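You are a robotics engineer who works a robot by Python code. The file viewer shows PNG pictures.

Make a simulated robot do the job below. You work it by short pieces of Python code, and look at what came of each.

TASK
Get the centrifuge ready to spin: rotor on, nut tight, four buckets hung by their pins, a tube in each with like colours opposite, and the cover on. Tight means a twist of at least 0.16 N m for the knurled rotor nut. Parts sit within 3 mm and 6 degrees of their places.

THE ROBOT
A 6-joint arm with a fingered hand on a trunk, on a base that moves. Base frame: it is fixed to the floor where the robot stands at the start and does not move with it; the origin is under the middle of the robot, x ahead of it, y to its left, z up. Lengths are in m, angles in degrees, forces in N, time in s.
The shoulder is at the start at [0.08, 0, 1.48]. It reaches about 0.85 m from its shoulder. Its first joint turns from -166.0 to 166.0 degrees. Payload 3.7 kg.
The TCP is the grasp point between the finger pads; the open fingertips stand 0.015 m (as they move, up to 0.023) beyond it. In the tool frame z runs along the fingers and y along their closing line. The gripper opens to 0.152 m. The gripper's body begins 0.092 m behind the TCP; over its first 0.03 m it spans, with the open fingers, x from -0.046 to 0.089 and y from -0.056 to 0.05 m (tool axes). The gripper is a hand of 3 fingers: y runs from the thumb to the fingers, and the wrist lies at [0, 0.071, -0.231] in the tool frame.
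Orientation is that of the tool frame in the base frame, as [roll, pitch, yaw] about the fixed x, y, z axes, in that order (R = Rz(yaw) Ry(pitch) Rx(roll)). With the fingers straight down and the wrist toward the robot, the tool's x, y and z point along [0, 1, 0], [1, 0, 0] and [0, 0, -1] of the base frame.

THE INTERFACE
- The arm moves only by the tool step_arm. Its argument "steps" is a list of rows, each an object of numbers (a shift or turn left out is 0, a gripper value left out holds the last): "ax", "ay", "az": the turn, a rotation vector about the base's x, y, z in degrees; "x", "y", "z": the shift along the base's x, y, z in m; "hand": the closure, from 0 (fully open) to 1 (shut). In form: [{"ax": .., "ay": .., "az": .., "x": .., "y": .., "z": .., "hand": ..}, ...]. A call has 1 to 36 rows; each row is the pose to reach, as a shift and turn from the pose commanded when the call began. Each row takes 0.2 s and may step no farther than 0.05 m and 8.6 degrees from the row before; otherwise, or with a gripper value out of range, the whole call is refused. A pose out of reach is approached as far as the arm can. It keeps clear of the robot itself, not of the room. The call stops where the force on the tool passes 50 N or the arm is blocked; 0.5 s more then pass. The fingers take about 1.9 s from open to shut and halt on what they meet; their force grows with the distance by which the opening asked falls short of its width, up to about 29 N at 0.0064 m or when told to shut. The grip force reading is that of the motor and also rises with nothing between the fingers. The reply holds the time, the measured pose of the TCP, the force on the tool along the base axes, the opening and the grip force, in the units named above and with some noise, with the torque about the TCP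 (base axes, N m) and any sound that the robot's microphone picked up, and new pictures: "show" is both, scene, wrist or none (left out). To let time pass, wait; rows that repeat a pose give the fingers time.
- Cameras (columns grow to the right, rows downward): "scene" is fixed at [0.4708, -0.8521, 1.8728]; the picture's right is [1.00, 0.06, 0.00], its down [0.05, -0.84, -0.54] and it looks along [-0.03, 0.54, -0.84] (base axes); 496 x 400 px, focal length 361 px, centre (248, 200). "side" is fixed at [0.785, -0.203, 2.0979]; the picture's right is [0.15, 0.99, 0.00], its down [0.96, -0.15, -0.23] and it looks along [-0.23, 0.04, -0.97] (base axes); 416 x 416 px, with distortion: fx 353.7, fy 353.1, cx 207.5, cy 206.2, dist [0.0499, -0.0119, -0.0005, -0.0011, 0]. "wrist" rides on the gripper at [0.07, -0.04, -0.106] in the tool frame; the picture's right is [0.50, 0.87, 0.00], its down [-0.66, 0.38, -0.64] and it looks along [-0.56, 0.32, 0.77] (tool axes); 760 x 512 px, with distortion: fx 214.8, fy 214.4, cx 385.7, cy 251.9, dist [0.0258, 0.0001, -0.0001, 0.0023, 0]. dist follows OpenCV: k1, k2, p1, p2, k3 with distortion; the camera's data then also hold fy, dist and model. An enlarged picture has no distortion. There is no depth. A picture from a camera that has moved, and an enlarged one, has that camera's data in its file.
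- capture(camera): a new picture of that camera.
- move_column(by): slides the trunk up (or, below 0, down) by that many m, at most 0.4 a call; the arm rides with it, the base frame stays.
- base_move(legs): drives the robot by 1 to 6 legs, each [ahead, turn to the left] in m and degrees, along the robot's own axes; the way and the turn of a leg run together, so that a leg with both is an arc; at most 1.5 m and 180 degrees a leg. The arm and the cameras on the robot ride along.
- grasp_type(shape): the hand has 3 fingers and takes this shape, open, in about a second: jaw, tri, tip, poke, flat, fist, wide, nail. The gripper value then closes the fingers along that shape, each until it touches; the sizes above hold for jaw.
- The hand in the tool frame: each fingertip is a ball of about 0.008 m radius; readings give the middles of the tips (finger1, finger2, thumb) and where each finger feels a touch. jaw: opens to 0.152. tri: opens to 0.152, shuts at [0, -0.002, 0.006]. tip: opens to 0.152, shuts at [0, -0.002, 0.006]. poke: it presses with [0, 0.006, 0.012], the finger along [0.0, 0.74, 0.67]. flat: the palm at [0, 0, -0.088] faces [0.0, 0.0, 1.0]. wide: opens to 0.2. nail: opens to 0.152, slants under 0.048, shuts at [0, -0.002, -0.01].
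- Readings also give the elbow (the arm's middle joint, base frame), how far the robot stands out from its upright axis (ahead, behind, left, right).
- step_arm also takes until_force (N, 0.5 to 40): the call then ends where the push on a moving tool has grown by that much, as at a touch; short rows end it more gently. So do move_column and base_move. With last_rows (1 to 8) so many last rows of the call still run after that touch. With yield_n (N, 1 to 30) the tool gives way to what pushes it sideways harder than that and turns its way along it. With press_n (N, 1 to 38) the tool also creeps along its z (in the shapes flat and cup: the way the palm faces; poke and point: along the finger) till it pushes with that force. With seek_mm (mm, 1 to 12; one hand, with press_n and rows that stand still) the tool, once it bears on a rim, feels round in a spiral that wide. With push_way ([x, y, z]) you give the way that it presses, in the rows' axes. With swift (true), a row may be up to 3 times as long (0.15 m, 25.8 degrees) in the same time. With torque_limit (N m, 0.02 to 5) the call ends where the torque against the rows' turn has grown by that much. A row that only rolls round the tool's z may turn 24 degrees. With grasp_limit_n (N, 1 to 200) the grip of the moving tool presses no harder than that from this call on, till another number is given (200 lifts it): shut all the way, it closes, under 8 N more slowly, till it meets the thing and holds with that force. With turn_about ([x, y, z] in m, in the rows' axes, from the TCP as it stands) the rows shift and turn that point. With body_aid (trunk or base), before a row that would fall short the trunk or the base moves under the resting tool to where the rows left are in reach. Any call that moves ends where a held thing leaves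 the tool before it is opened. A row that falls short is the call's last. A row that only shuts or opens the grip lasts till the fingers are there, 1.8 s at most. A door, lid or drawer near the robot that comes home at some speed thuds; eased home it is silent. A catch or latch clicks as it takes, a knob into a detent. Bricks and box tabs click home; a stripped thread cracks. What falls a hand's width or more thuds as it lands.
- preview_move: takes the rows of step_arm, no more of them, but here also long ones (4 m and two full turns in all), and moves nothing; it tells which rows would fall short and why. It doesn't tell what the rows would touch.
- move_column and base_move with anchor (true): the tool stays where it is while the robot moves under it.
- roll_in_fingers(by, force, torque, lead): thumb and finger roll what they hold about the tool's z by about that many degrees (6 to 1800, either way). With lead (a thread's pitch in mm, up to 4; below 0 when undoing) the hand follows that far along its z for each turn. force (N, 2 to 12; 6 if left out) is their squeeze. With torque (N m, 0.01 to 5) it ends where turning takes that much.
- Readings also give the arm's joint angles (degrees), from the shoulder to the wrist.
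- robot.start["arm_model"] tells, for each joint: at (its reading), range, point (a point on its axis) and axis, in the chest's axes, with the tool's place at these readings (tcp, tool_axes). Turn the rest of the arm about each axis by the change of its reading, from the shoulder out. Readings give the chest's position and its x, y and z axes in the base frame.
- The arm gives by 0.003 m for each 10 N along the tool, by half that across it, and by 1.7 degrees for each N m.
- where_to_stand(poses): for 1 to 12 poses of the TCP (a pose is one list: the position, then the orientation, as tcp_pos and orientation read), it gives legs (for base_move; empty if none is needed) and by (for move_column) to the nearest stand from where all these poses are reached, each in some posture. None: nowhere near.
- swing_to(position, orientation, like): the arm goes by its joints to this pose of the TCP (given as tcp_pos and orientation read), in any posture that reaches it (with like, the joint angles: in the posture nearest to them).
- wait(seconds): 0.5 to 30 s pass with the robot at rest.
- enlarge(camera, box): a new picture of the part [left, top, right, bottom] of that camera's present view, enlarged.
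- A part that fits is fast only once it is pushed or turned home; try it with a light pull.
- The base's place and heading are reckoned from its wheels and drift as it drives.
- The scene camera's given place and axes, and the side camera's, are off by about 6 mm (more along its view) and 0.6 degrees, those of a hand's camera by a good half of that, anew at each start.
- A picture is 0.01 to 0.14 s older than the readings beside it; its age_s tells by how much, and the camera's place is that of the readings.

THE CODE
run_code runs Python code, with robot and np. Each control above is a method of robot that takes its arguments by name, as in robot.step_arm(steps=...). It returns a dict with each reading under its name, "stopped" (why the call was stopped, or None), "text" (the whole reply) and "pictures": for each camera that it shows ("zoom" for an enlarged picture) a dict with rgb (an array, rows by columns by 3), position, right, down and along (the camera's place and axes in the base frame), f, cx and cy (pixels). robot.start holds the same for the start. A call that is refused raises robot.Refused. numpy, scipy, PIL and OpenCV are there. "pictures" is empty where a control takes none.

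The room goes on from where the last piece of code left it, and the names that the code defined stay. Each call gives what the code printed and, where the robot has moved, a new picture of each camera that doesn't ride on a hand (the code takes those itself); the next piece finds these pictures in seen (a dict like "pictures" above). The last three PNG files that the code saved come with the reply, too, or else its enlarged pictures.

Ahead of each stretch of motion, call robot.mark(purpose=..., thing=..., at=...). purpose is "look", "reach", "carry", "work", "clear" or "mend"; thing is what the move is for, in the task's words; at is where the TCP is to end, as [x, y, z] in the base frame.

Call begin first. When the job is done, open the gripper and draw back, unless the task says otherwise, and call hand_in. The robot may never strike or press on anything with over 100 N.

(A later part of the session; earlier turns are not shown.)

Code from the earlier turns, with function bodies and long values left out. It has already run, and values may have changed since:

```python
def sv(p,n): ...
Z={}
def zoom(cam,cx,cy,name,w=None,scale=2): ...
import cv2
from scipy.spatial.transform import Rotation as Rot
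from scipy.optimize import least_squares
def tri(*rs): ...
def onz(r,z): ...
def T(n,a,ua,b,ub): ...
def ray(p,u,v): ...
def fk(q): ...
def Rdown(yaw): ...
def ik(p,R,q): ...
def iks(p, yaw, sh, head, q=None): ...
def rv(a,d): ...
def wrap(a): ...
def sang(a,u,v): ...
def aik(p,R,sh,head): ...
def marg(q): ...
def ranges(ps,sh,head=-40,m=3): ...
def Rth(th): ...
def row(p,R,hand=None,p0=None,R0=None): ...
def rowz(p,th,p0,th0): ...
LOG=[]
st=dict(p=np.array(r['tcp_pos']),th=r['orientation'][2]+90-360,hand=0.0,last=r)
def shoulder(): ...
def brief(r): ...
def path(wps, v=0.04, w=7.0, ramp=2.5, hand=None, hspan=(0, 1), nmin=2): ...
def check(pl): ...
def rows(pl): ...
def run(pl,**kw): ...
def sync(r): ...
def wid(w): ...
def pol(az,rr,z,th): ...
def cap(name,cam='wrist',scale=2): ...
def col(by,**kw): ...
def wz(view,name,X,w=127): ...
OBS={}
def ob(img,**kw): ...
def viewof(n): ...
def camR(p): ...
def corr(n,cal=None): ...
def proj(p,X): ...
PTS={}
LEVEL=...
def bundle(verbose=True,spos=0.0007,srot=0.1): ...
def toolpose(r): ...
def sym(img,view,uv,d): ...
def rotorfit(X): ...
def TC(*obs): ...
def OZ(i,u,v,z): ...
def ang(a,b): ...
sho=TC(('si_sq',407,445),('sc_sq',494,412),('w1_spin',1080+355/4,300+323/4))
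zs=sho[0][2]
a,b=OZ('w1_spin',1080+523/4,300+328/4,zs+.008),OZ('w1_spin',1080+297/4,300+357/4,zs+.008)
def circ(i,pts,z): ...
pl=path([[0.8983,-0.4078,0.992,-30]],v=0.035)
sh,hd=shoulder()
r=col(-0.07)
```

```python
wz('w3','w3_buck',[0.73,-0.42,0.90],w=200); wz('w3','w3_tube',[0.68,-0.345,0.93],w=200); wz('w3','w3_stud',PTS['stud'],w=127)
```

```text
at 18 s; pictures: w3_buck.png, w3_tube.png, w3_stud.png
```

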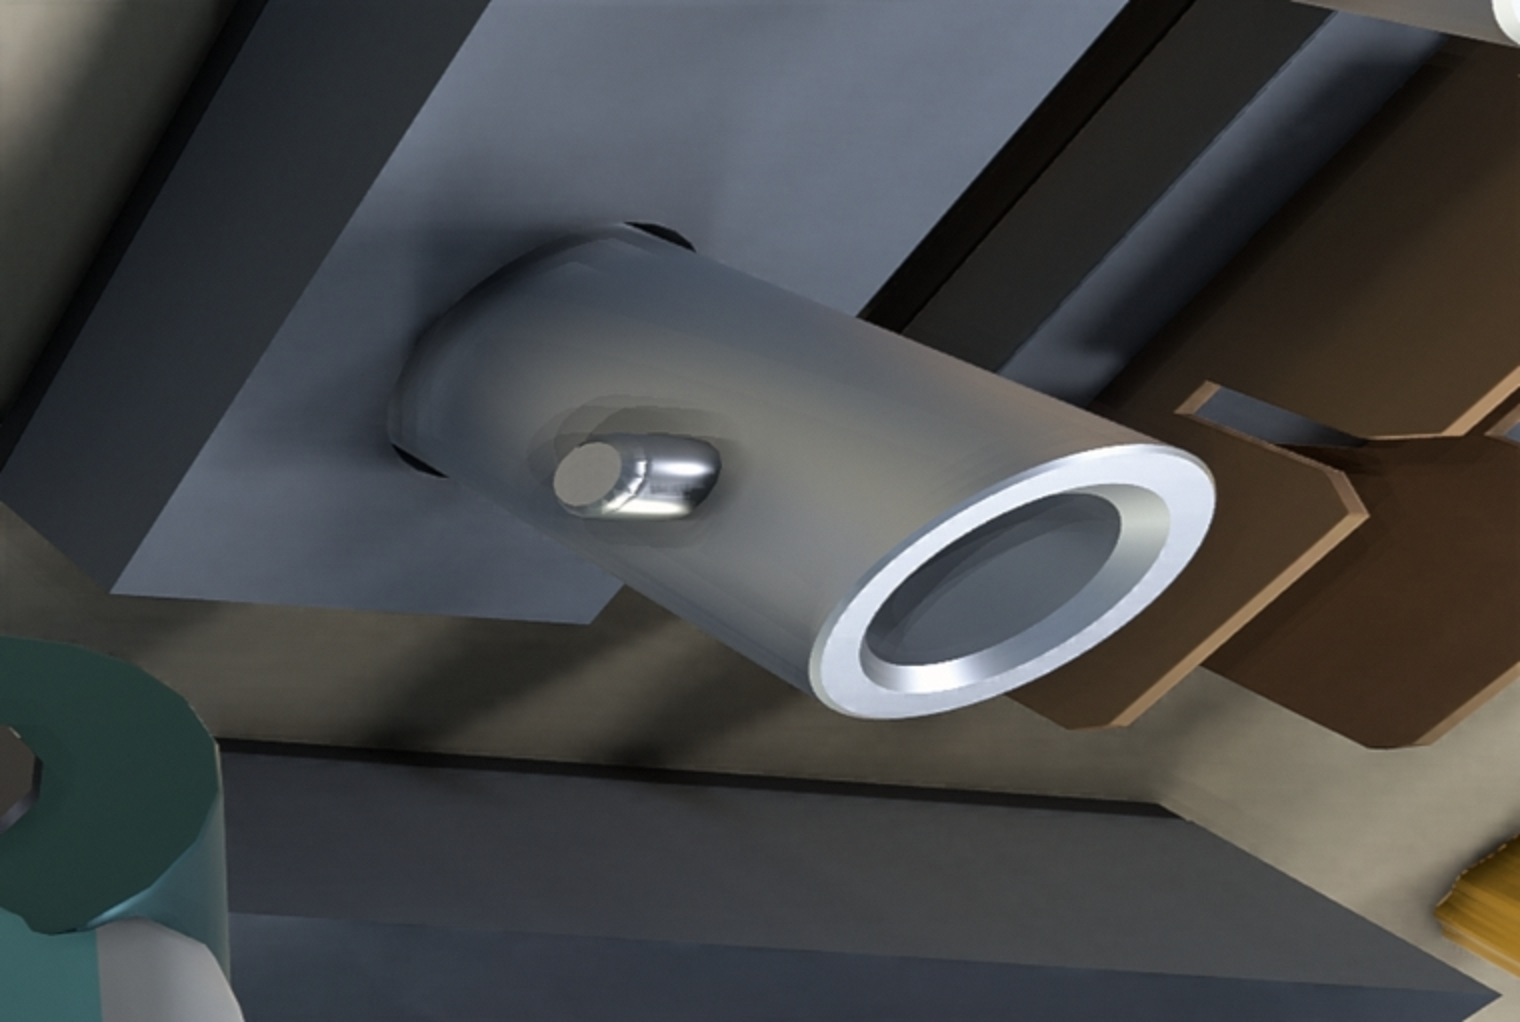

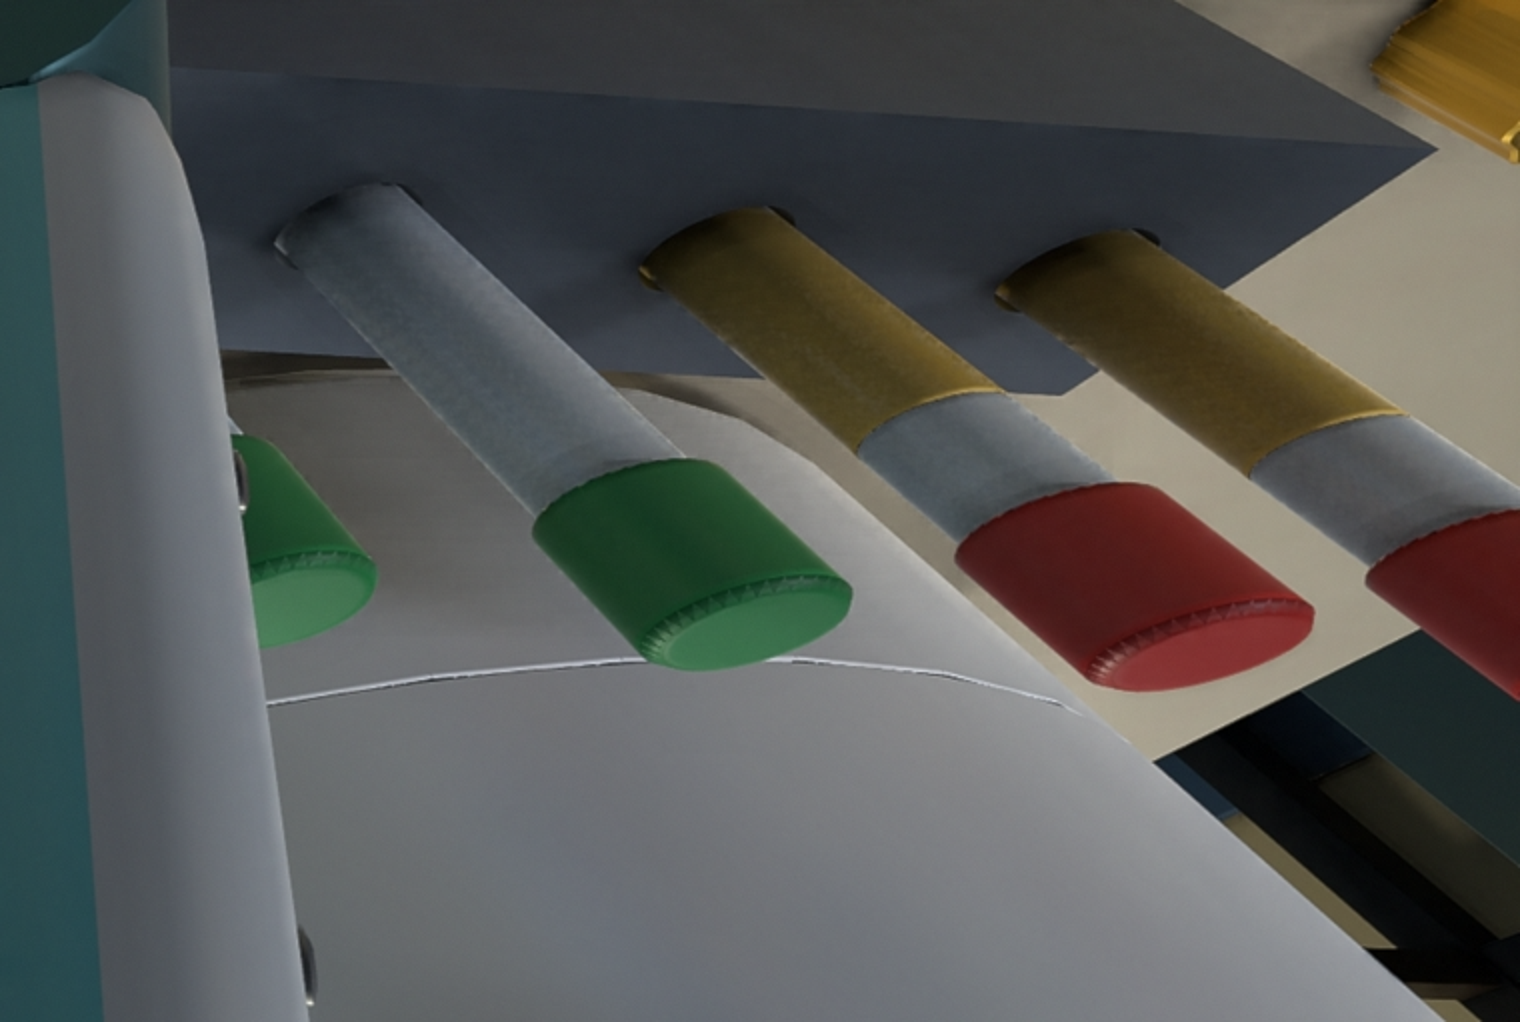

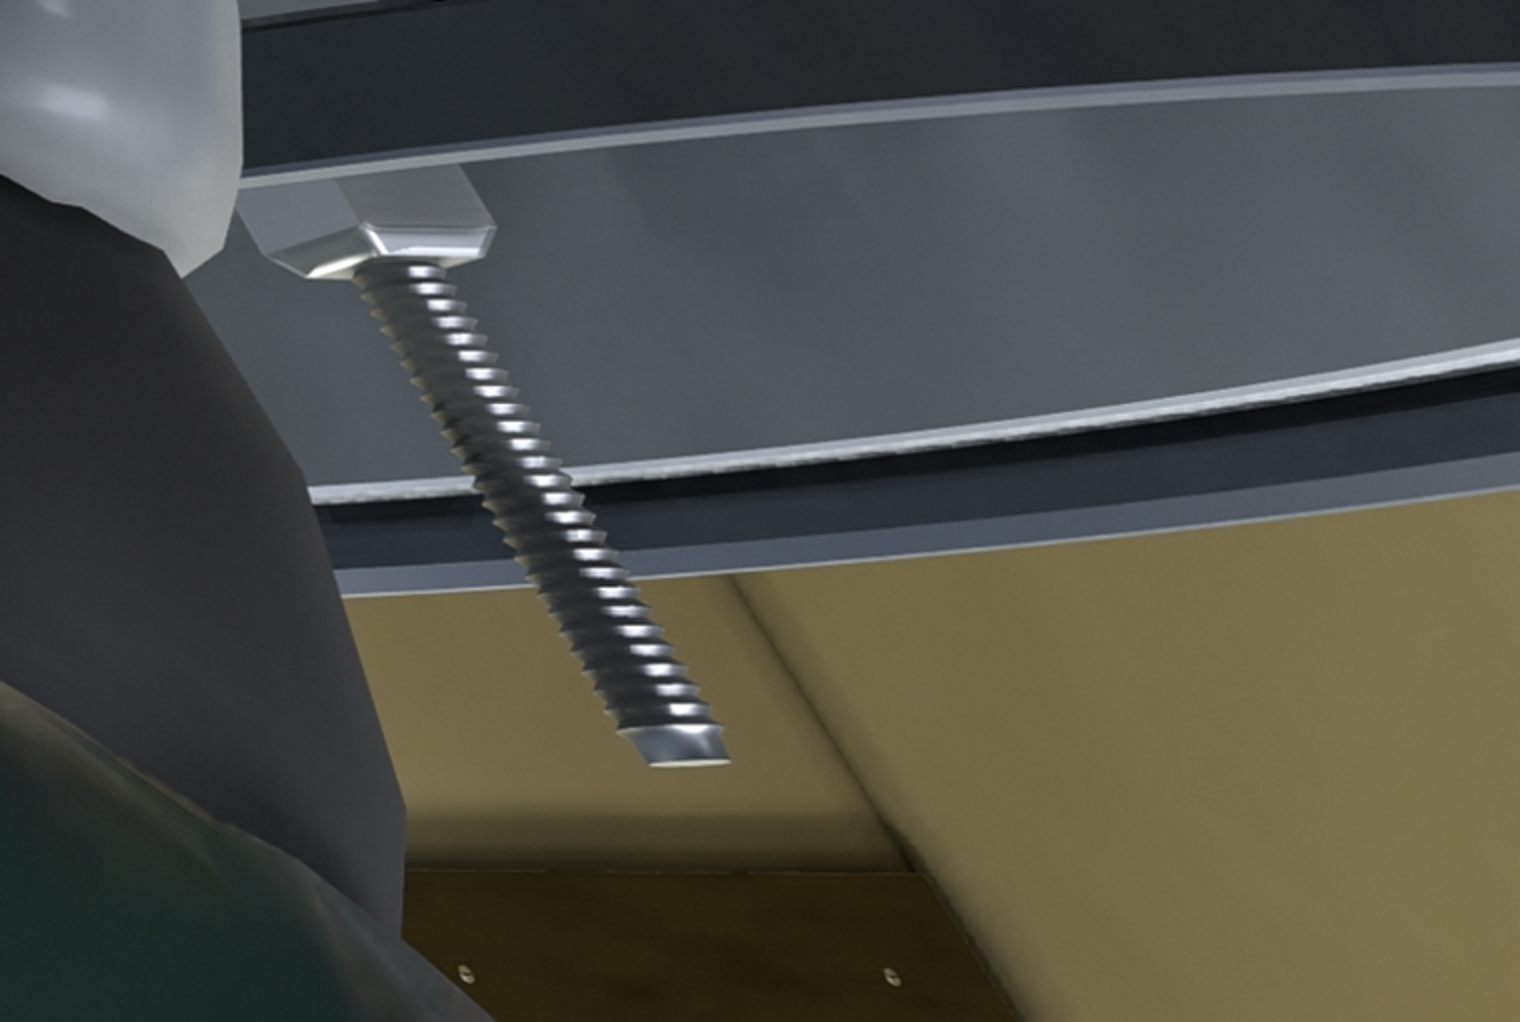

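```python
ob('w3_buck',b0=(1016,585),brD=(110,595),brC=(589,624),trA=(1502,995))
ob('w3_tube',t2=(756,629),t1=(1211,649),trA=(1437,149),trC=(1060,396))
ob('w3_stud',stud=(690,764))
ob('w3_rotor',B3Lo=(571,322),B3Li=(651,359),B3Ri=(776,460),B3Ro=(863,464),B2Lo=(948,763),B2Li=(916,805),B2Ro=(826,912),B1Li=(501,953),B1Lo=(553,968),B1Ri=(397,920),B1Ro=(342,904),hub2=(544,794))
del OBS['B3Ri']['w3_rotor']
ob('si_rotor2',B2Lo=(523,159),B2Li=(566,175),B2Ri=(644,208),B2Ro=(687,224),B1Lo=(781,453),B1Li=(763,501),B1Ri=(733,587),B1Ro=(714,635),B0Lo=(491,743),B0Li=(448,727),B0Ri=(366,692),B0Ro=(323,675),hub2=(498,458))
ob('sc_rotor2',B2Ro=(266,73),B2Li=(213,184),B2Lo=(187,221),B3Lo=(492,573),B3Li=(437,545))
LEVEL.append([k for k in OBS if k[0]=='B']+['A2Lo'])
bundle()
X={('A'+k[1:]):OZ('si_rotor2',*OBS[k]['si_rotor2'],PTS['A2Lo'][2]) for k in OBS if k[0]=='B' and 'si_rotor2' in OBS[k]}; print(rotorfit(X))
X={('A'+k[1:]):OZ('w3_rotor',*OBS[k]['w3_rotor'],PTS['A2Lo'][2]) for k in OBS if k[0]=='B' and 'w3_rotor' in OBS[k]}; print(rotorfit(X))
print('card top',TC(('sc',430,171),('si',197,353)),'card bot',TC(('w1_spin',468,79),('si',197,288)))
print('pin',TC(('w3_buck',588,475),('w1_buck',730,886)),TC(('w3_buck',588,475),('si_buck',636,449)))
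```

```text
scene [28.5 18.8  4.1] [-0.41 -0.67  1.38] sd [3.1 3.4 3.9]
side [ 6.9 20.7 13.8] [ 0.28 -0.03  1.5 ] sd [3.6 4.3 4.4]
mount [ 3.1 -0.9  0.5] [ 0.12 -0.04  0.12] sd [0.8 2.7 2.7]
w1 [0.4 0.4 0.3] [-0.01 -0.01 -0.03] sd [0.6 0.6 0.7]
w2 [ 0.   0.  -0.4] [-0.02 -0.08  0.07] sd [0.5 0.5 0.5]
w3 [-0.5 -0.6  0.1] [ 0.01  0.09 -0.06] sd [0.7 0.6 0.6]
sc_buck rms 1.1 {}
sc_cov rms 0.1 {}
sc_nut rms 0.9 {}
sc_rotor rms 1.7 {'A2Lo': array([3., 4.])}
sc_rotor2 rms 2.2 {'B3Li': array([4., 1.]), 'B2Li': array([-3.,  1.])}
sc_spin rms 0.7 {}
sc_tube rms 0.9 {}
si_buck rms 0.6 {}
si_cov rms 0.4 {}
si_rotor rms 0.8 {}
si_rotor2 rms 1.2 {}
si_spin rms 1.2 {}
si_tube rms 0.8 {}
w1_buck rms 0.5 {}
w1_nut rms 0.7 {}
w1_rotor rms 0.6 {}
w1_spin rms 0.2 {}
w2 rms 0.2 {}
w2_buck rms 0.9 {}
w2_rotor rms 0.5 {}
w2_tube rms 0.6 {}
w3_buck rms 0.7 {}
w3_rotor rms 1.0 {'B2Lo': array([3., 0.])}
w3_stud rms 0.2 {}
w3_tube rms 0.4 {}
A2Lo [ 0.8242 -0.3988  0.8668] [0.9 2.5 3.2]
hub [ 0.8997 -0.4046  0.888 ] [0.9 2.6 3.2]
stud [ 0.6317 -0.1491  1.0052] [1.6 2.6 3.2]
knob [0.6461 0.15   0.9225] [2.8 3.2 3.6]
b0 [ 0.7372 -0.4281  0.9235] [0.9 2.5 3.1]
b1 [ 0.7338 -0.4737  0.9235] [1.  2.5 3.1]
b2 [ 0.7301 -0.5197  0.9235] [1.1 2.5 3.1]
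b3 [ 0.7266 -0.5653  0.9235] [1.2 2.5 3.1]
brA [ 0.6998 -0.5892  0.8816] [1.4 2.6 3.2]
brB [ 0.7492 -0.5927  0.8816] [1.3 2.6 3.2]
brC [ 0.7144 -0.3999  0.8816] [1.  2.5 3.2]
brD [ 0.764  -0.4036  0.8816] [0.9 2.5 3.2]
nut [ 0.5281 -0.3467  0.87  ] [1.4 2.6 3.3]
t3 [ 0.7527 -0.3494  0.9433] [0.9 2.4 3.1]
t2 [ 0.707  -0.3455  0.9433] [1.  2.4 3.1]
trB [ 0.7717 -0.373   0.8916] [0.9 2.5 3.2]
trD [ 0.7755 -0.3295  0.8917] [0.9 2.5 3.2]
trBb [ 0.7718 -0.372   0.8551] [0.9 2.6 3.4]
trA [ 0.5929 -0.3572  0.8916] [1.2 2.5 3.2]
t0 [ 0.6153 -0.3372  0.9432] [1.2 2.5 3.1]
t1 [ 0.6611 -0.3415  0.9432] [1.1 2.5 3.1]
trC [ 0.5967 -0.3136  0.8915] [1.2 2.5 3.2]
B3Lo [ 0.9217 -0.4327  0.8669] [1.  2.7 3.2]
B3Li [ 0.9103 -0.427   0.8668] [0.9 2.6 3.2]
B2Lo [ 0.8581 -0.3466  0.8668] [0.9 2.6 3.2]
B2Li [ 0.8643 -0.3355  0.8669] [0.9 2.6 3.2]
B2Ro [ 0.8816 -0.3029  0.8669] [1.  2.6 3.2]
B1Li [ 0.9561 -0.2896  0.8669] [1.1 2.8 3.2]
B1Lo [ 0.9446 -0.2836  0.8668] [1.1 2.7 3.2]
B1Ri [ 0.9774 -0.3005  0.8668] [1.1 2.8 3.2]
B1Ro [ 0.9885 -0.3065  0.8669] [1.2 2.8 3.2]
hub2 [ 0.9331 -0.3584  0.8877] [1.  2.7 3.2]
(array([  0.9334,  -0.3587, -27.6404,   0.072 ,   0.012 ,   0.0249]), np.float64(0.0004662702468243296))
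(array([  0.9333,  -0.3581, -27.8069,   0.0715,   0.0121,   0.0246]), np.float64(0.0002560358369325666))
card top (array([ 0.942 , -0.2229,  1.1151]), [np.float64(2.2), np.float64(2.2)]) card bot (array([ 0.7843, -0.2114,  0.8627]), [np.float64(7.1), np.float64(7.1)])
pin (array([ 0.7548, -0.429 ,  0.9076]), [np.float64(0.2), np.float64(0.2)]) (array([ 0.7551, -0.4292,  0.9079]), [np.float64(0.2), np.float64(0.2)])
at 18 s; pictures: none, as the robot has not moved
```

```python
print('table back edge',OZ('sc_rotor2',868,500,0.855),OZ('sc_rotor2',900,790,0.855),OZ('si_rotor2',500,800,0.855),'wall',OZ('w3',483,420,0.855))
robot.mark(purpose='reach',thing='rotor',at=[0.933,-0.358,0.884])
r=robot.base_move(legs=[[0.035,0]],anchor=True); LOG.append(r); brief(r); sync(r); print(r['robot x, y, heading'],shoulder())
pl=path([[0.9332,-0.3584,0.915,-25]],v=0.025,hand=wid(0.052)); print(check(pl))
sh,hd=shoulder(); print(aik([0.9332,-0.3584,0.884],Rth(-25),sh,hd))
```

```text
table back edge [ 1.0221 -0.4012  0.855 ] [ 1.0162 -0.4742  0.855 ] [ 1.0255 -0.3707  0.855 ] wall [ 1.0228 -0.3936  0.855 ]
time_s:19.6 | tcp_pos:[0.8977, -0.4066, 0.9218] | orientation:[-179.7, 0.0, -120.2] | contact_force:[-0.3, -0.1, -0.4] | torque:[-0.03, -0.01, -0.01] | gripper_width:0.0599 | grip_force:0.1 | joint angles:[-47.2, 57.3, 0.0, 62.2, -17.4, -83.0, -156.2] | stopped: None
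[0.234, -0.2799, -50.2] (array([ 0.2848, -0.3433,  1.2081]), np.float64(-50.09539147504182))
(5, np.float64(16.0), 0, array([ -48.,   58.,   61.,  -17.,  -82., -156.]))
[ -51.5432   63.7785   39.4566  -18.0586  -67.3461 -151.98  ]
at 20 s; pictures: scene, side
```

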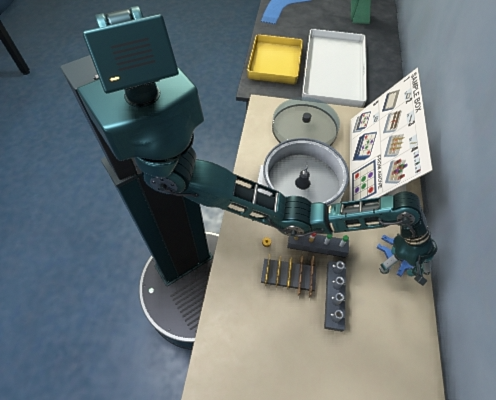

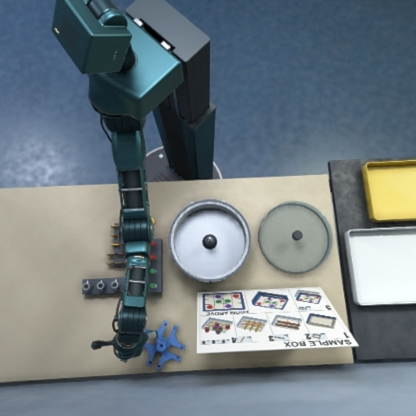

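```python
r=run(pl); print(r['fingertips'])
cap('w4'); Z['w4']['read']=r
wz('w4','w4_rotor',[0.9332,-0.3584,0.875],w=280)
def overlay(n,pts=(),curves=(),out=None):
    im=cv2.imread(n+'.png'); p=corr(n)
    for X in pts:
        u,v=proj(p,X)[0]
        if abs(u)<5000 and abs(v)<5000: cv2.drawMarker(im,(int(round(u-.5)),int(round(v-.5))),(0,0,255),cv2.MARKER_CROSS,14,1)
    for C in curves:
        cv2.polylines(im,[np.round((proj(p,C)-.5)*16).astype(np.int32)],False,(0,255,255),1,cv2.LINE_AA,4)
    cv2.imwrite((out or n)+'.png',im)
overlay('w4',[PTS[k] for k in ('hub2','b0','b1','t0','t1','t2','t3','stud','brD','brC','trA','trB','trC','trD')])
```

```text
time_s:20.8 | tcp_pos:[0.9321, -0.3591, 0.9157] | orientation:[180.0, -0.2, -115.3] | contact_force:[-0.5, 0.9, -0.1] | torque:[0.0, 0.01, 0.02] | gripper_width:0.0523 | grip_force:0.0 | joint angles:[-51.7, 65.1, 0.0, 43.2, -18.0, -72.4, -153.2] | stopped: None
    {"joints allow a turn about the tool's z of": [20.0, -10.0]}
[[0.0298, 0.0168, 0.0061], [-0.0299, 0.0173, 0.0058], [0.0002, -0.0342, 0.006]]
at 21 s; pictures: scene, side, w4_rotor.png, w4.png
```

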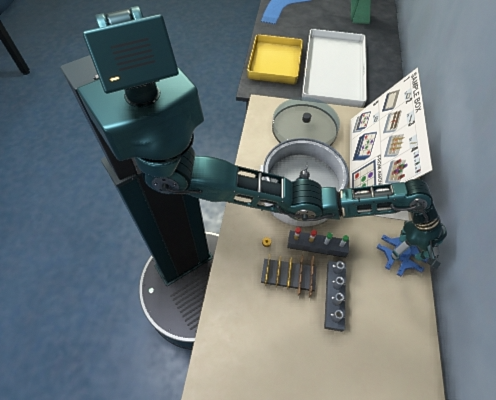

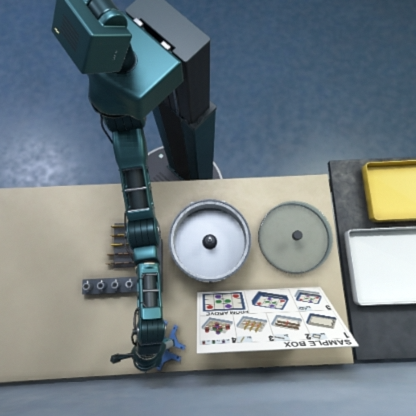

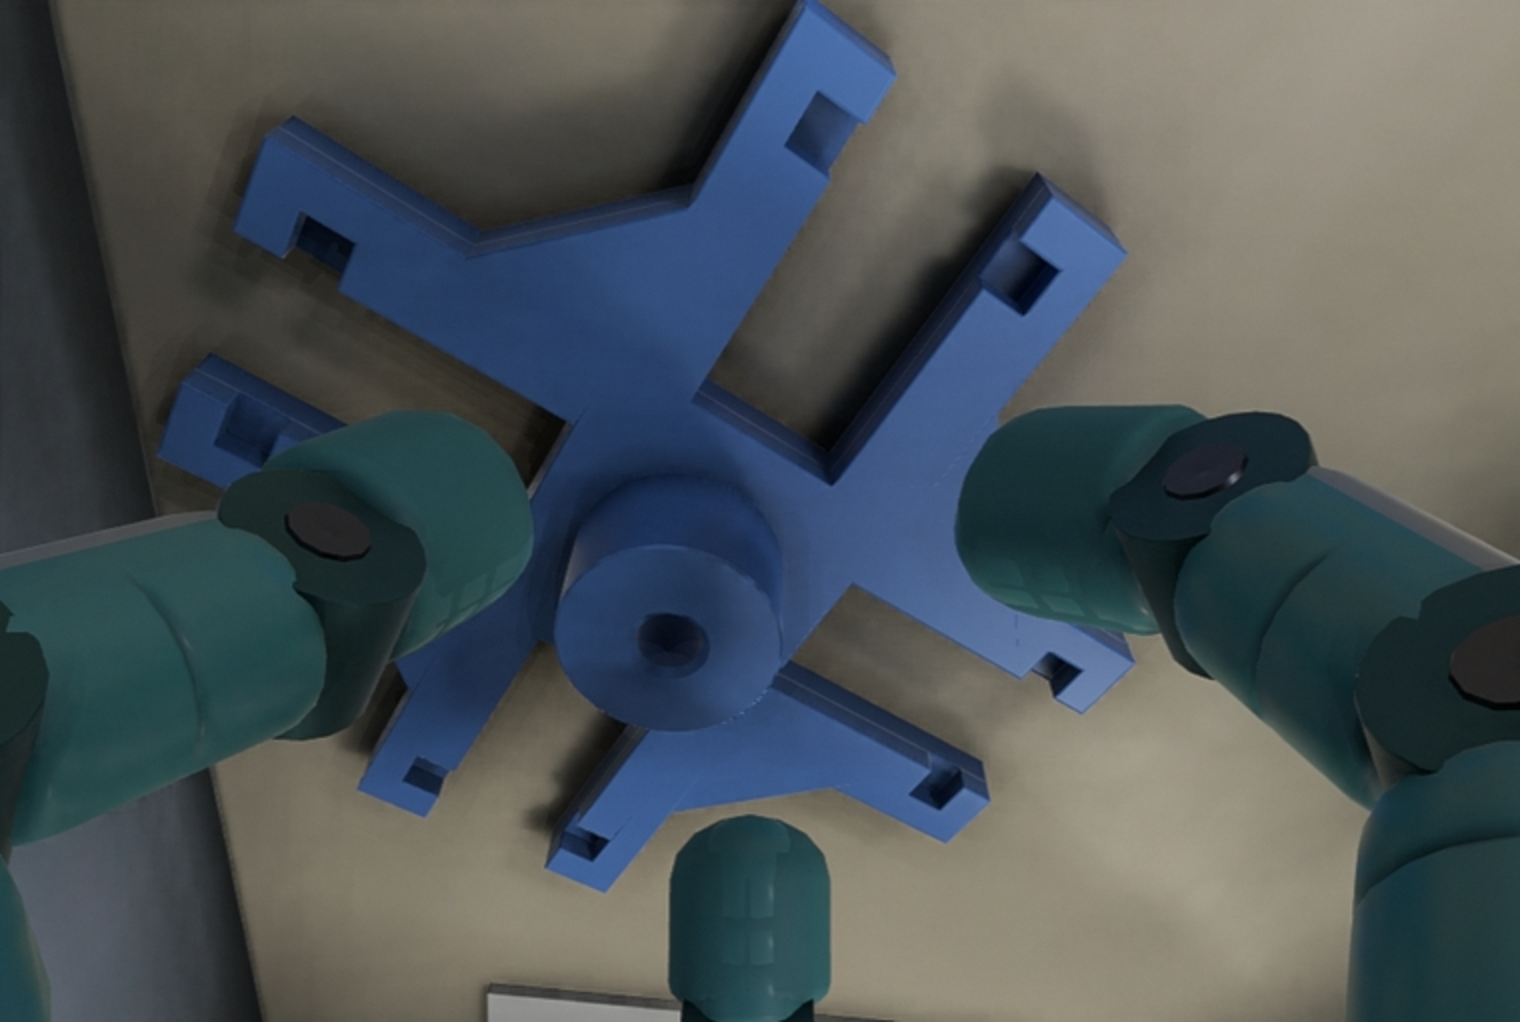

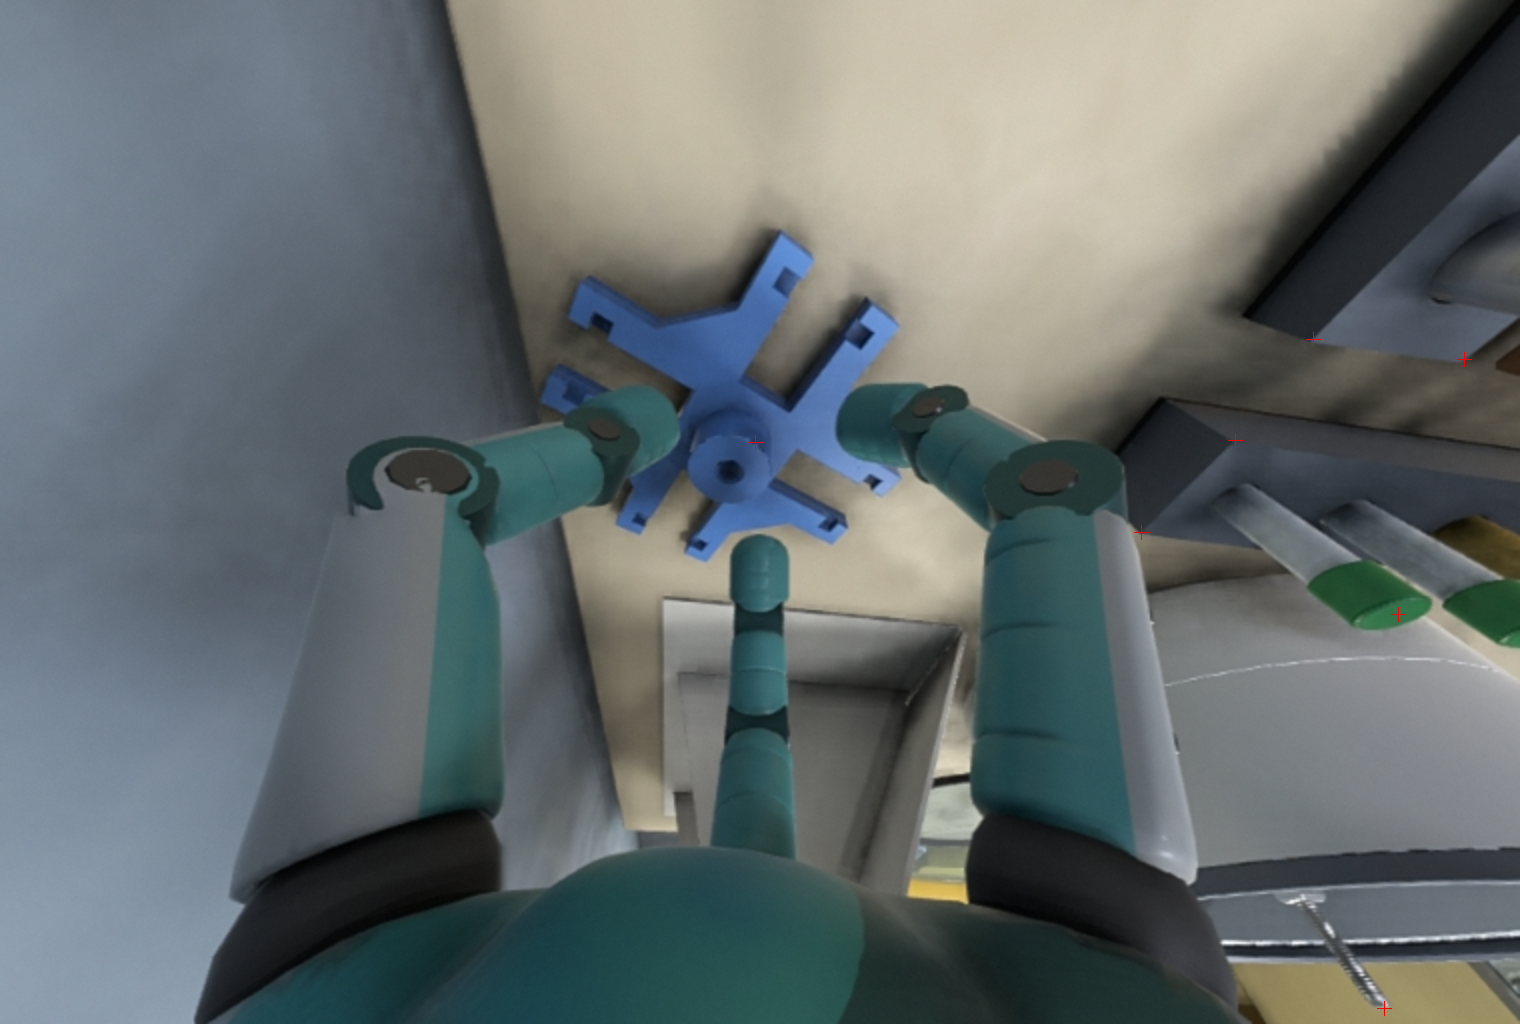

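```python
zt=PTS['A2Lo'][2]
c4=dict(A3Li=(881,102),A3Ro=(1127,252),A0Ro=(267,136),A0Ri=(234,231),A0Li=(179,384),A0Lo=(158,456),A1Ro=(359,787),A1Ri=(426,817),A1Li=(546,866),A1Lo=(605,892),A2Ro=(944,843),A2Ri=(989,800),A2Li=(1081,714),A2Lo=(1134,663))
c4['A3Li']=(896,73); c4['A3Ri']=(1047,196); c4.pop('A3Li'); c4.pop('A3Ri')
print(rotorfit({k:OZ('w4_rotor',*uv,zt) for k,uv in c4.items()}),OZ('w4_rotor',672,646,PTS['hub'][2]))
a=Z['w4_rotor']['rgb'].astype(float)
r=robot.wait(seconds=0.5); brief(r); st['last']=r
cap('w5'); Z['w5']['read']=r; z=wz('w4','w5_rotor',[0.9332,-0.3584,0.875],w=280)
b=z['rgb'].astype(float); print(cv2.phaseCorrelate(a[50:200,100:560,2]-a[50:200,100:560,0],b[50:200,100:560,2]-b[50:200,100:560,0]))
import os; os.remove('w5.png')
```

```text
(array([  0.9422,  -0.3448, -28.774 ,   0.0711,   0.012 ,   0.0247]), np.float64(0.0005102048015215299)) [ 0.9417 -0.3449  0.888 ]
time_s:21.3 | tcp_pos:[0.9322, -0.3591, 0.9156] | orientation:[-179.9, -0.1, -115.3] | contact_force:[0.3, 0.0, -0.1] | torque:[0.04, 0.0, -0.02] | gripper_width:0.0526 | grip_force:0.1 | joint angles:[-51.7, 64.9, 0.0, 43.5, -17.9, -72.4, -153.2] | stopped: None
    {'mean force': [-0.09, -0.22, 0.28]}
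((0.9919263922848529, -0.22393835023069641), 0.7958395036839236)
at 21 s; pictures: scene, side, w5_rotor.png
```

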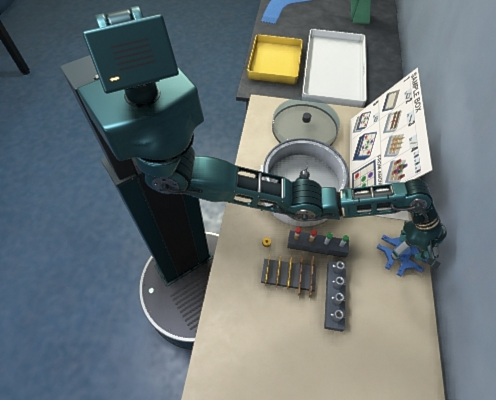

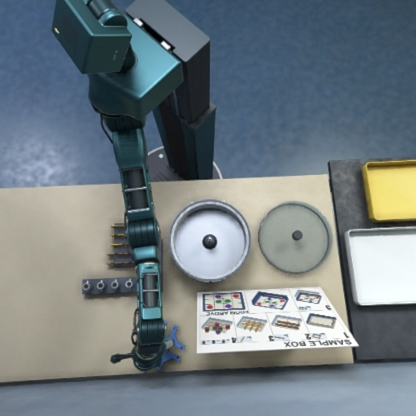

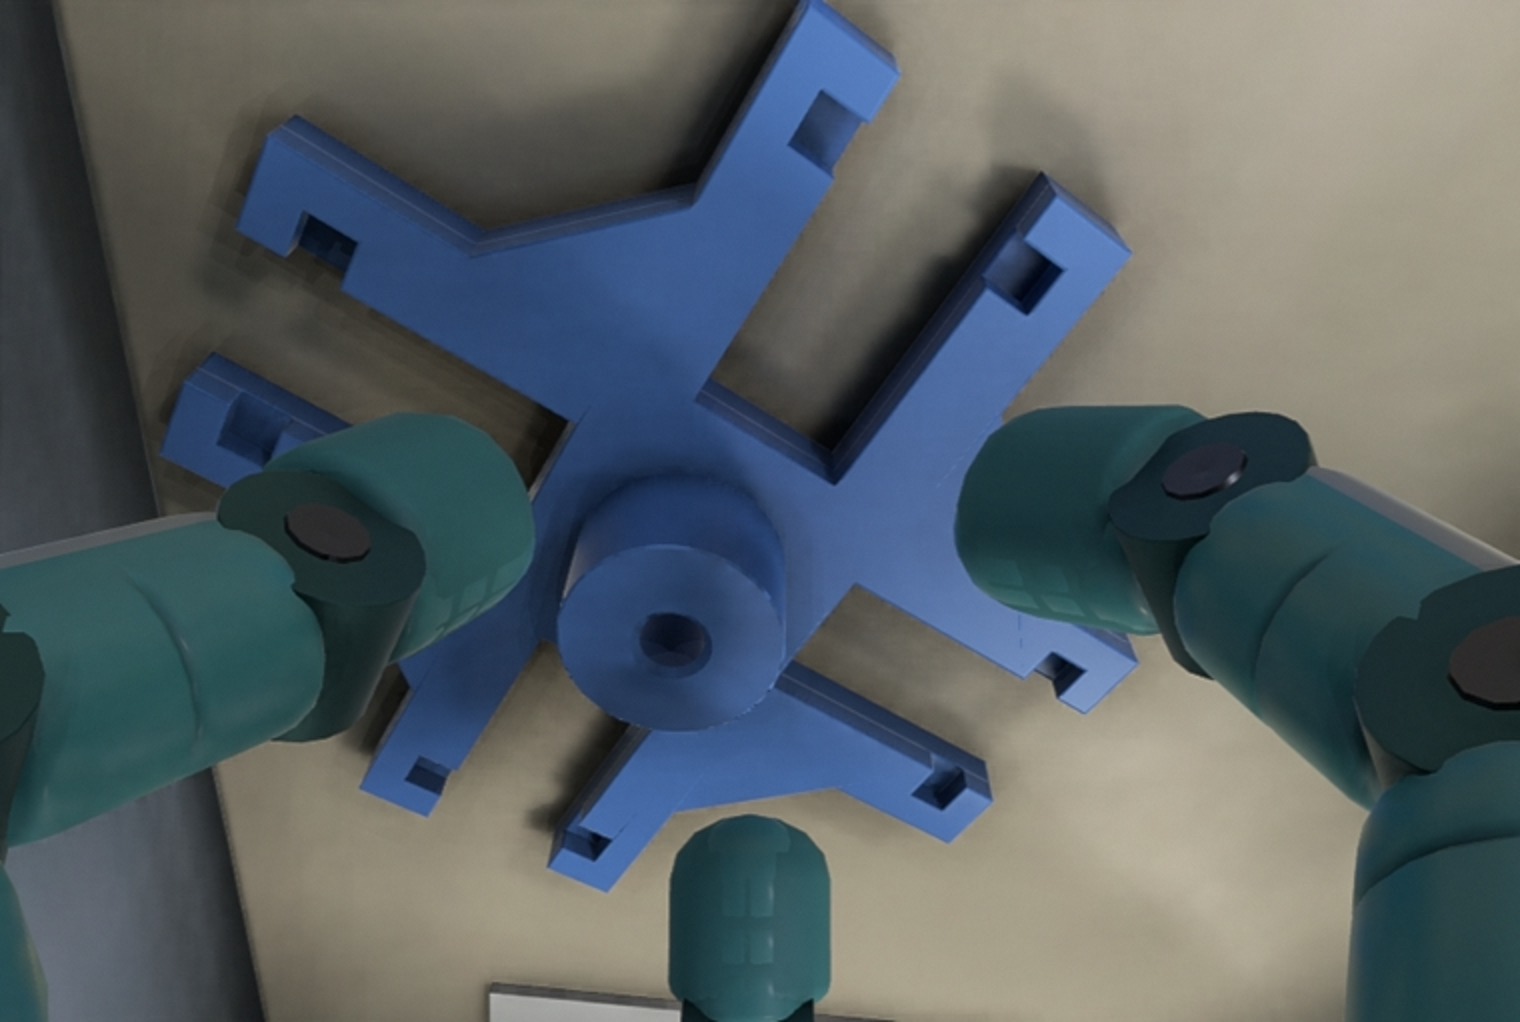

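```python
robot.mark(purpose='reach',thing='rotor',at=[0.942,-0.345,0.884])
H=np.array([0.9424,-0.3445])
pl=path([[H[0]-0.0015,H[1]-0.002,0.905,-22.5],[H[0],H[1],0.897,-22],[H[0],H[1],0.8845,-22]],v=0.008,ramp=1.5); print(check(pl))
r=run(pl,until_force=5)
if r['stopped'] is None:
    r=run([(np.r_[st['p'],st['th']],1.0)],grasp_limit_n=20); print(r['fingertips'])
cap('w6'); Z['w6']['read']=r; wz('w6','w6_rotor',[H[0],H[1],0.875],w=330)
```

```text
(7, np.float64(18.2), 1, array([ -52.,   66.,   40.,  -17.,  -70., -154.]))
time_s:23.4 | tcp_pos:[0.9411, -0.3465, 0.8836] | orientation:[-179.9, -0.2, -112.5] | contact_force:[0.5, 0.1, -0.1] | torque:[0.02, 0.0, -0.02] | gripper_width:0.0526 | grip_force:0.0 | joint angles:[-52.6, 67.0, 0.0, 32.3, -17.8, -63.2, -152.3] | stopped: None
    {"joints allow a turn about the tool's z of": [10.0, -10.0]}
time_s:25.1 | tcp_pos:[0.9413, -0.3467, 0.8834] | orientation:[-179.9, -0.1, -112.5] | contact_force:[0.6, 0.5, -0.2] | torque:[0.05, -0.02, 0.02] | gripper_width:0.0273 | grip_force:13.8 | joint angles:[-52.6, 66.9, 0.0, 32.4, -17.8, -63.2, -152.3] | stopped: None
    {'mean force': [0.08, 0.12, 0.16], 'touch': [[0.0093, 0.0071, 0.0056], [-0.0179, 0.0086, 0.0047], [-0.0017, -0.0156, 0.0064]], "joints allow a turn about the tool's z of": [10.0, -10.0]}
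[[0.0147, 0.0093, 0.006], [-0.0224, 0.0133, 0.0049], [0.0004, -0.02, 0.0053]]
at 25 s; pictures: scene, side, w6.png, w6_rotor.png
```

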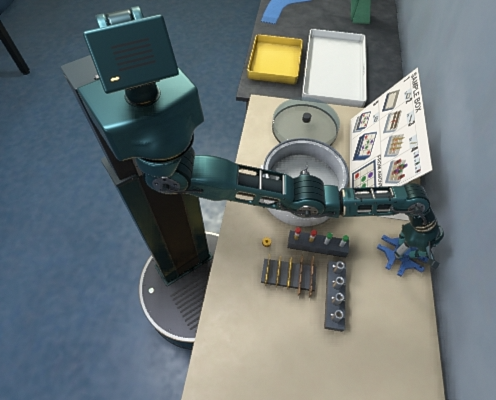

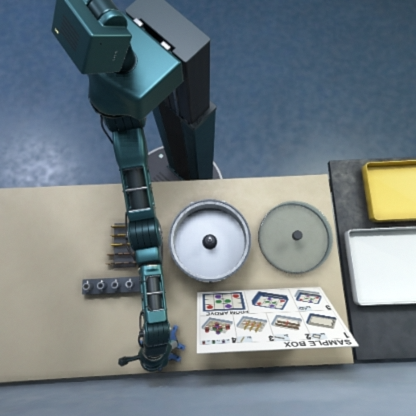

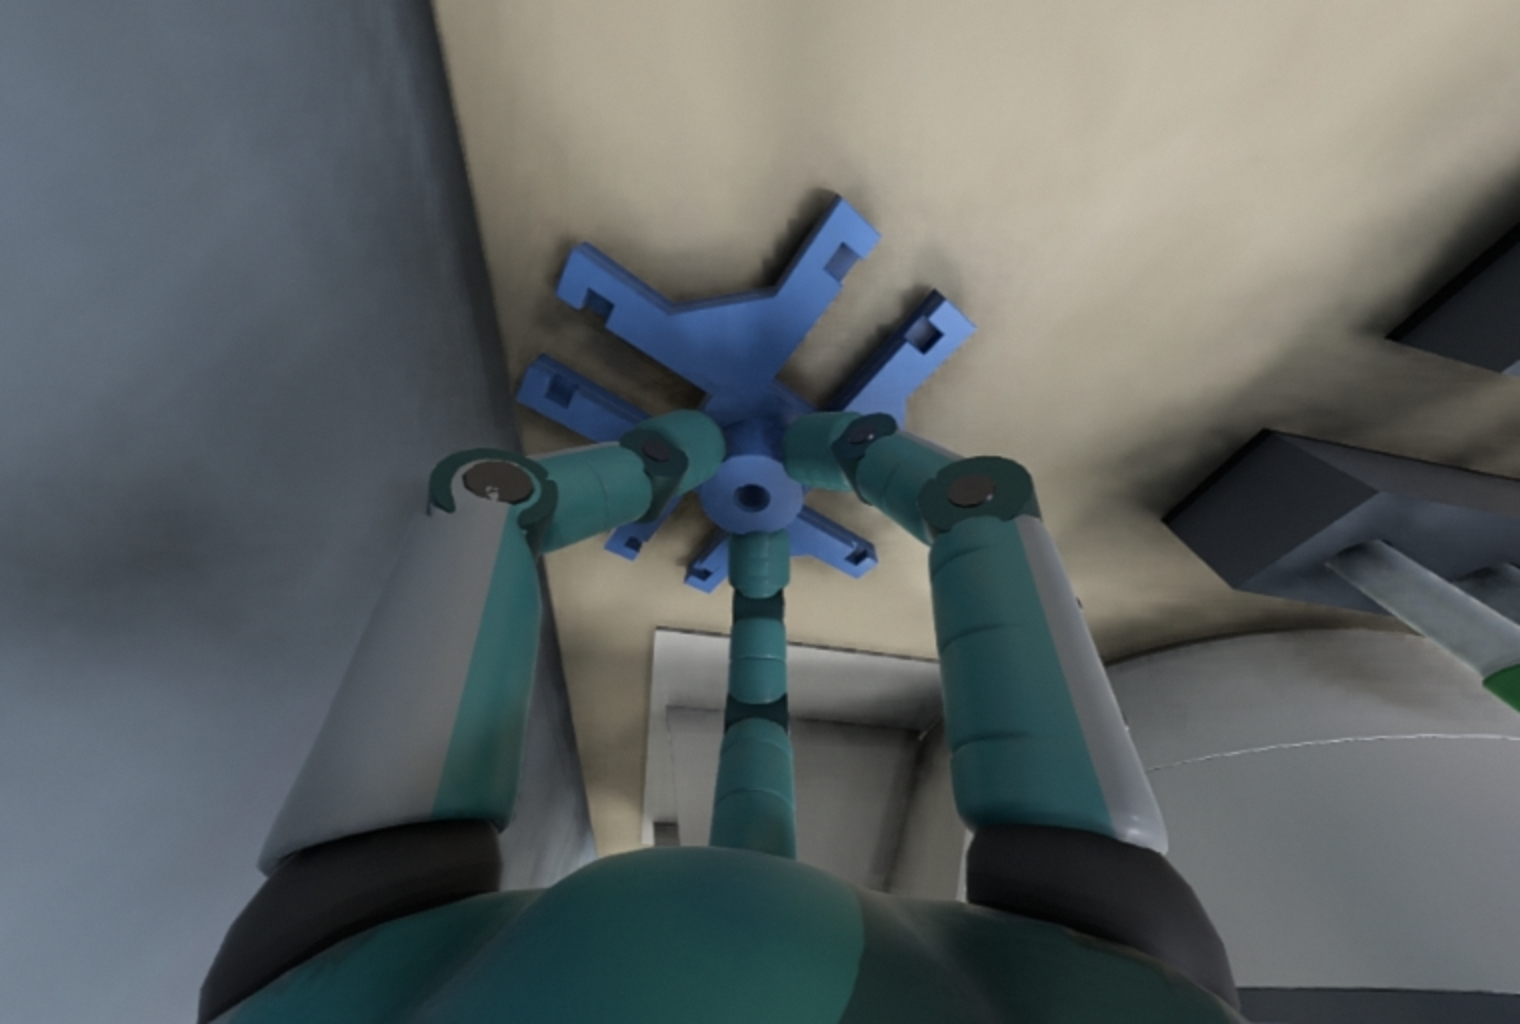

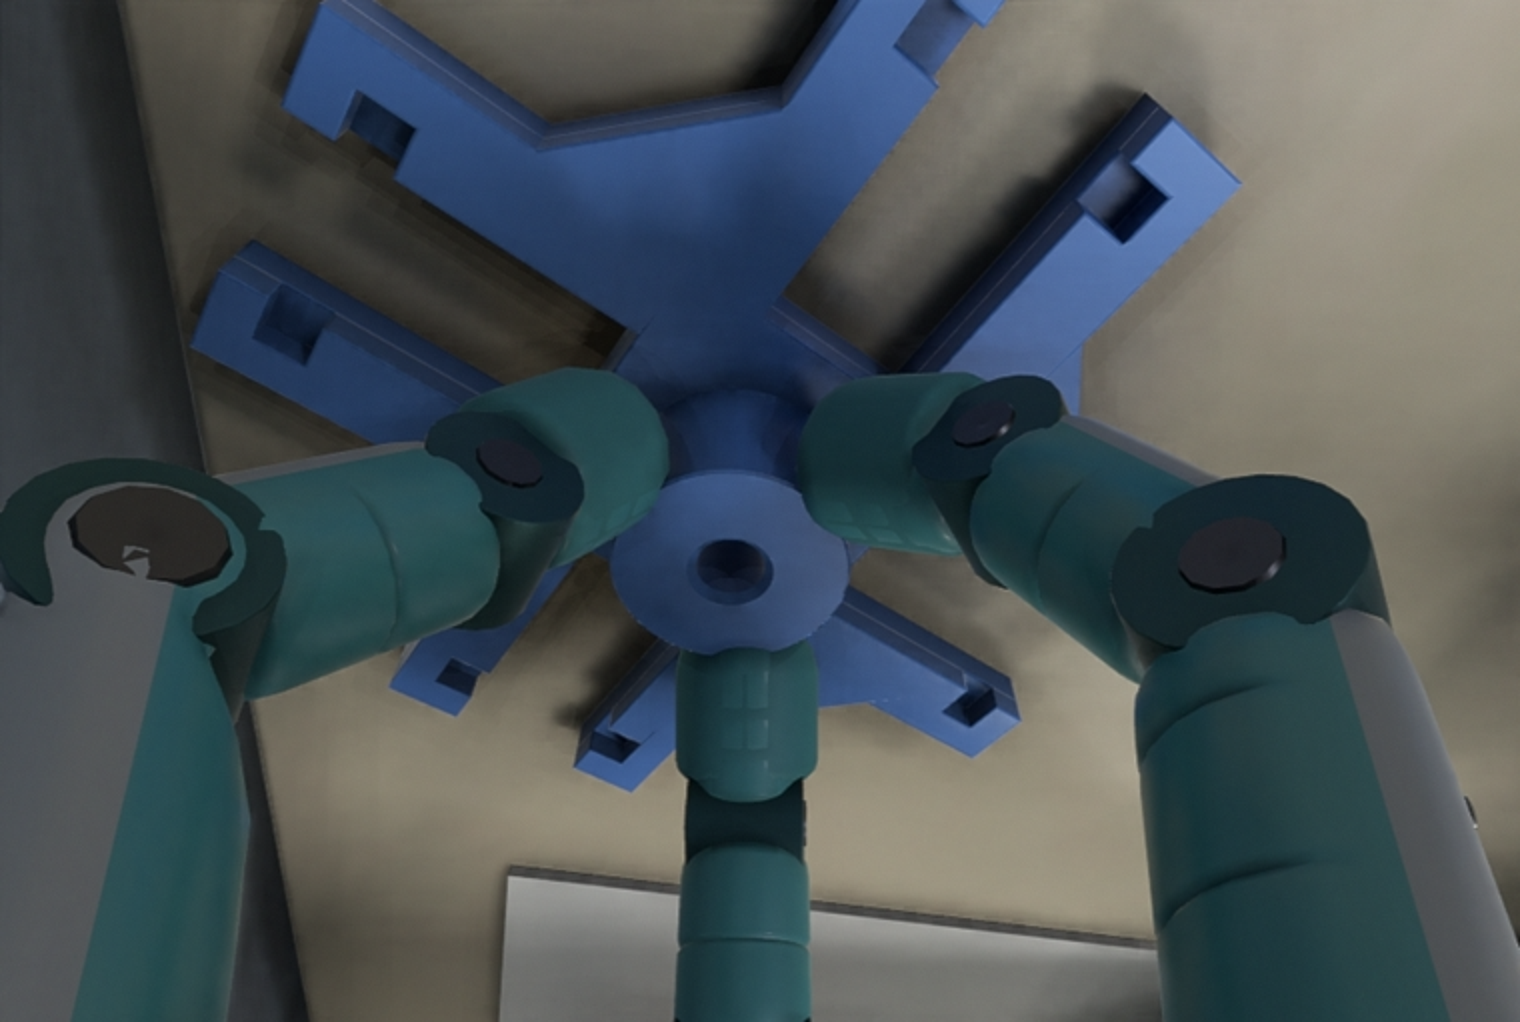

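```python
def circ2(P):
    P=np.array(P)[:,:2]; s=least_squares(lambda x:np.linalg.norm(P-x[:2],axis=1)-x[2],np.r_[P.mean(0),0.01]); return s.x
r6=Z['w6']['read']; tp,tR=toolpose(r6)
print(circ2(r6['fingertips']),circ2(r6['touch']))
c6=dict(A3Ro=(1241,183),A3Ri=(1172,117),A0Ro=(323,2),A0Ri=(283,106),A0Li=(220,269),A0Lo=(190,346),A1Ro=(390,687),A1Ri=(456,716),A1Li=(574,767),A1Lo=(631,792),A2Ro=(972,758),A2Ri=(1021,719))
def rotor_model(k):
    if k=='hub': return np.array([0,0,0.0211])
    a=np.radians(90*int(k[1])); s=1 if k[2]=='L' else -1; e=np.array([np.cos(a),np.sin(a),0]); n=np.array([-np.sin(a),np.cos(a),0])
    if k[3]=='r': return 0.024*e+s*0.012*n
    return 0.0716*e+s*(0.012 if k[3]=='i' else 0.0248)*n
def rotor_pnp(img,c,x0):
    p=corr(img); M=np.array([rotor_model(k) for k in c]); U=np.array(list(c.values()),float)
    f=lambda x:(proj(p,M@Rot.from_euler('xyz',x[3:],degrees=True).as_matrix().T+x[:3])-U).ravel()
    s=least_squares(f,x0,x_scale=[.001]*3+[1]*3,loss='soft_l1'); return s.x,np.abs(s.fun).max().round(1)
c6['hub']=(733,572)
x,e=rotor_pnp('w6_rotor',c6,[0.94,-0.345,0.867,0,0,-28]); print(x,e,'in tool',tR.T@(x[:3]-tp),'hub top in tool',tR.T@(x[:3]+[0,0,.0211]-tp))
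print('hub circle',circ('w6_rotor',[(611,563),(735,471),(850,578),(728,656)],x[2]+0.0211))
wz('w6','w6_rack',PTS['trB'],w=200)
```

```text
[-0.005   0.0008  0.0215] [-0.0047 -0.0001  0.0158]
[  0.9438  -0.3443   0.8659   0.2538  -0.1914 -28.7932] 1.5 in tool [-0.0032 -0.0013  0.0175] hub top in tool [-0.0032 -0.0014 -0.0036]
hub circle (array([ 0.9438, -0.3445,  0.0157]), np.float64(0.0001))
at 25 s; pictures: w6_rack.png
```

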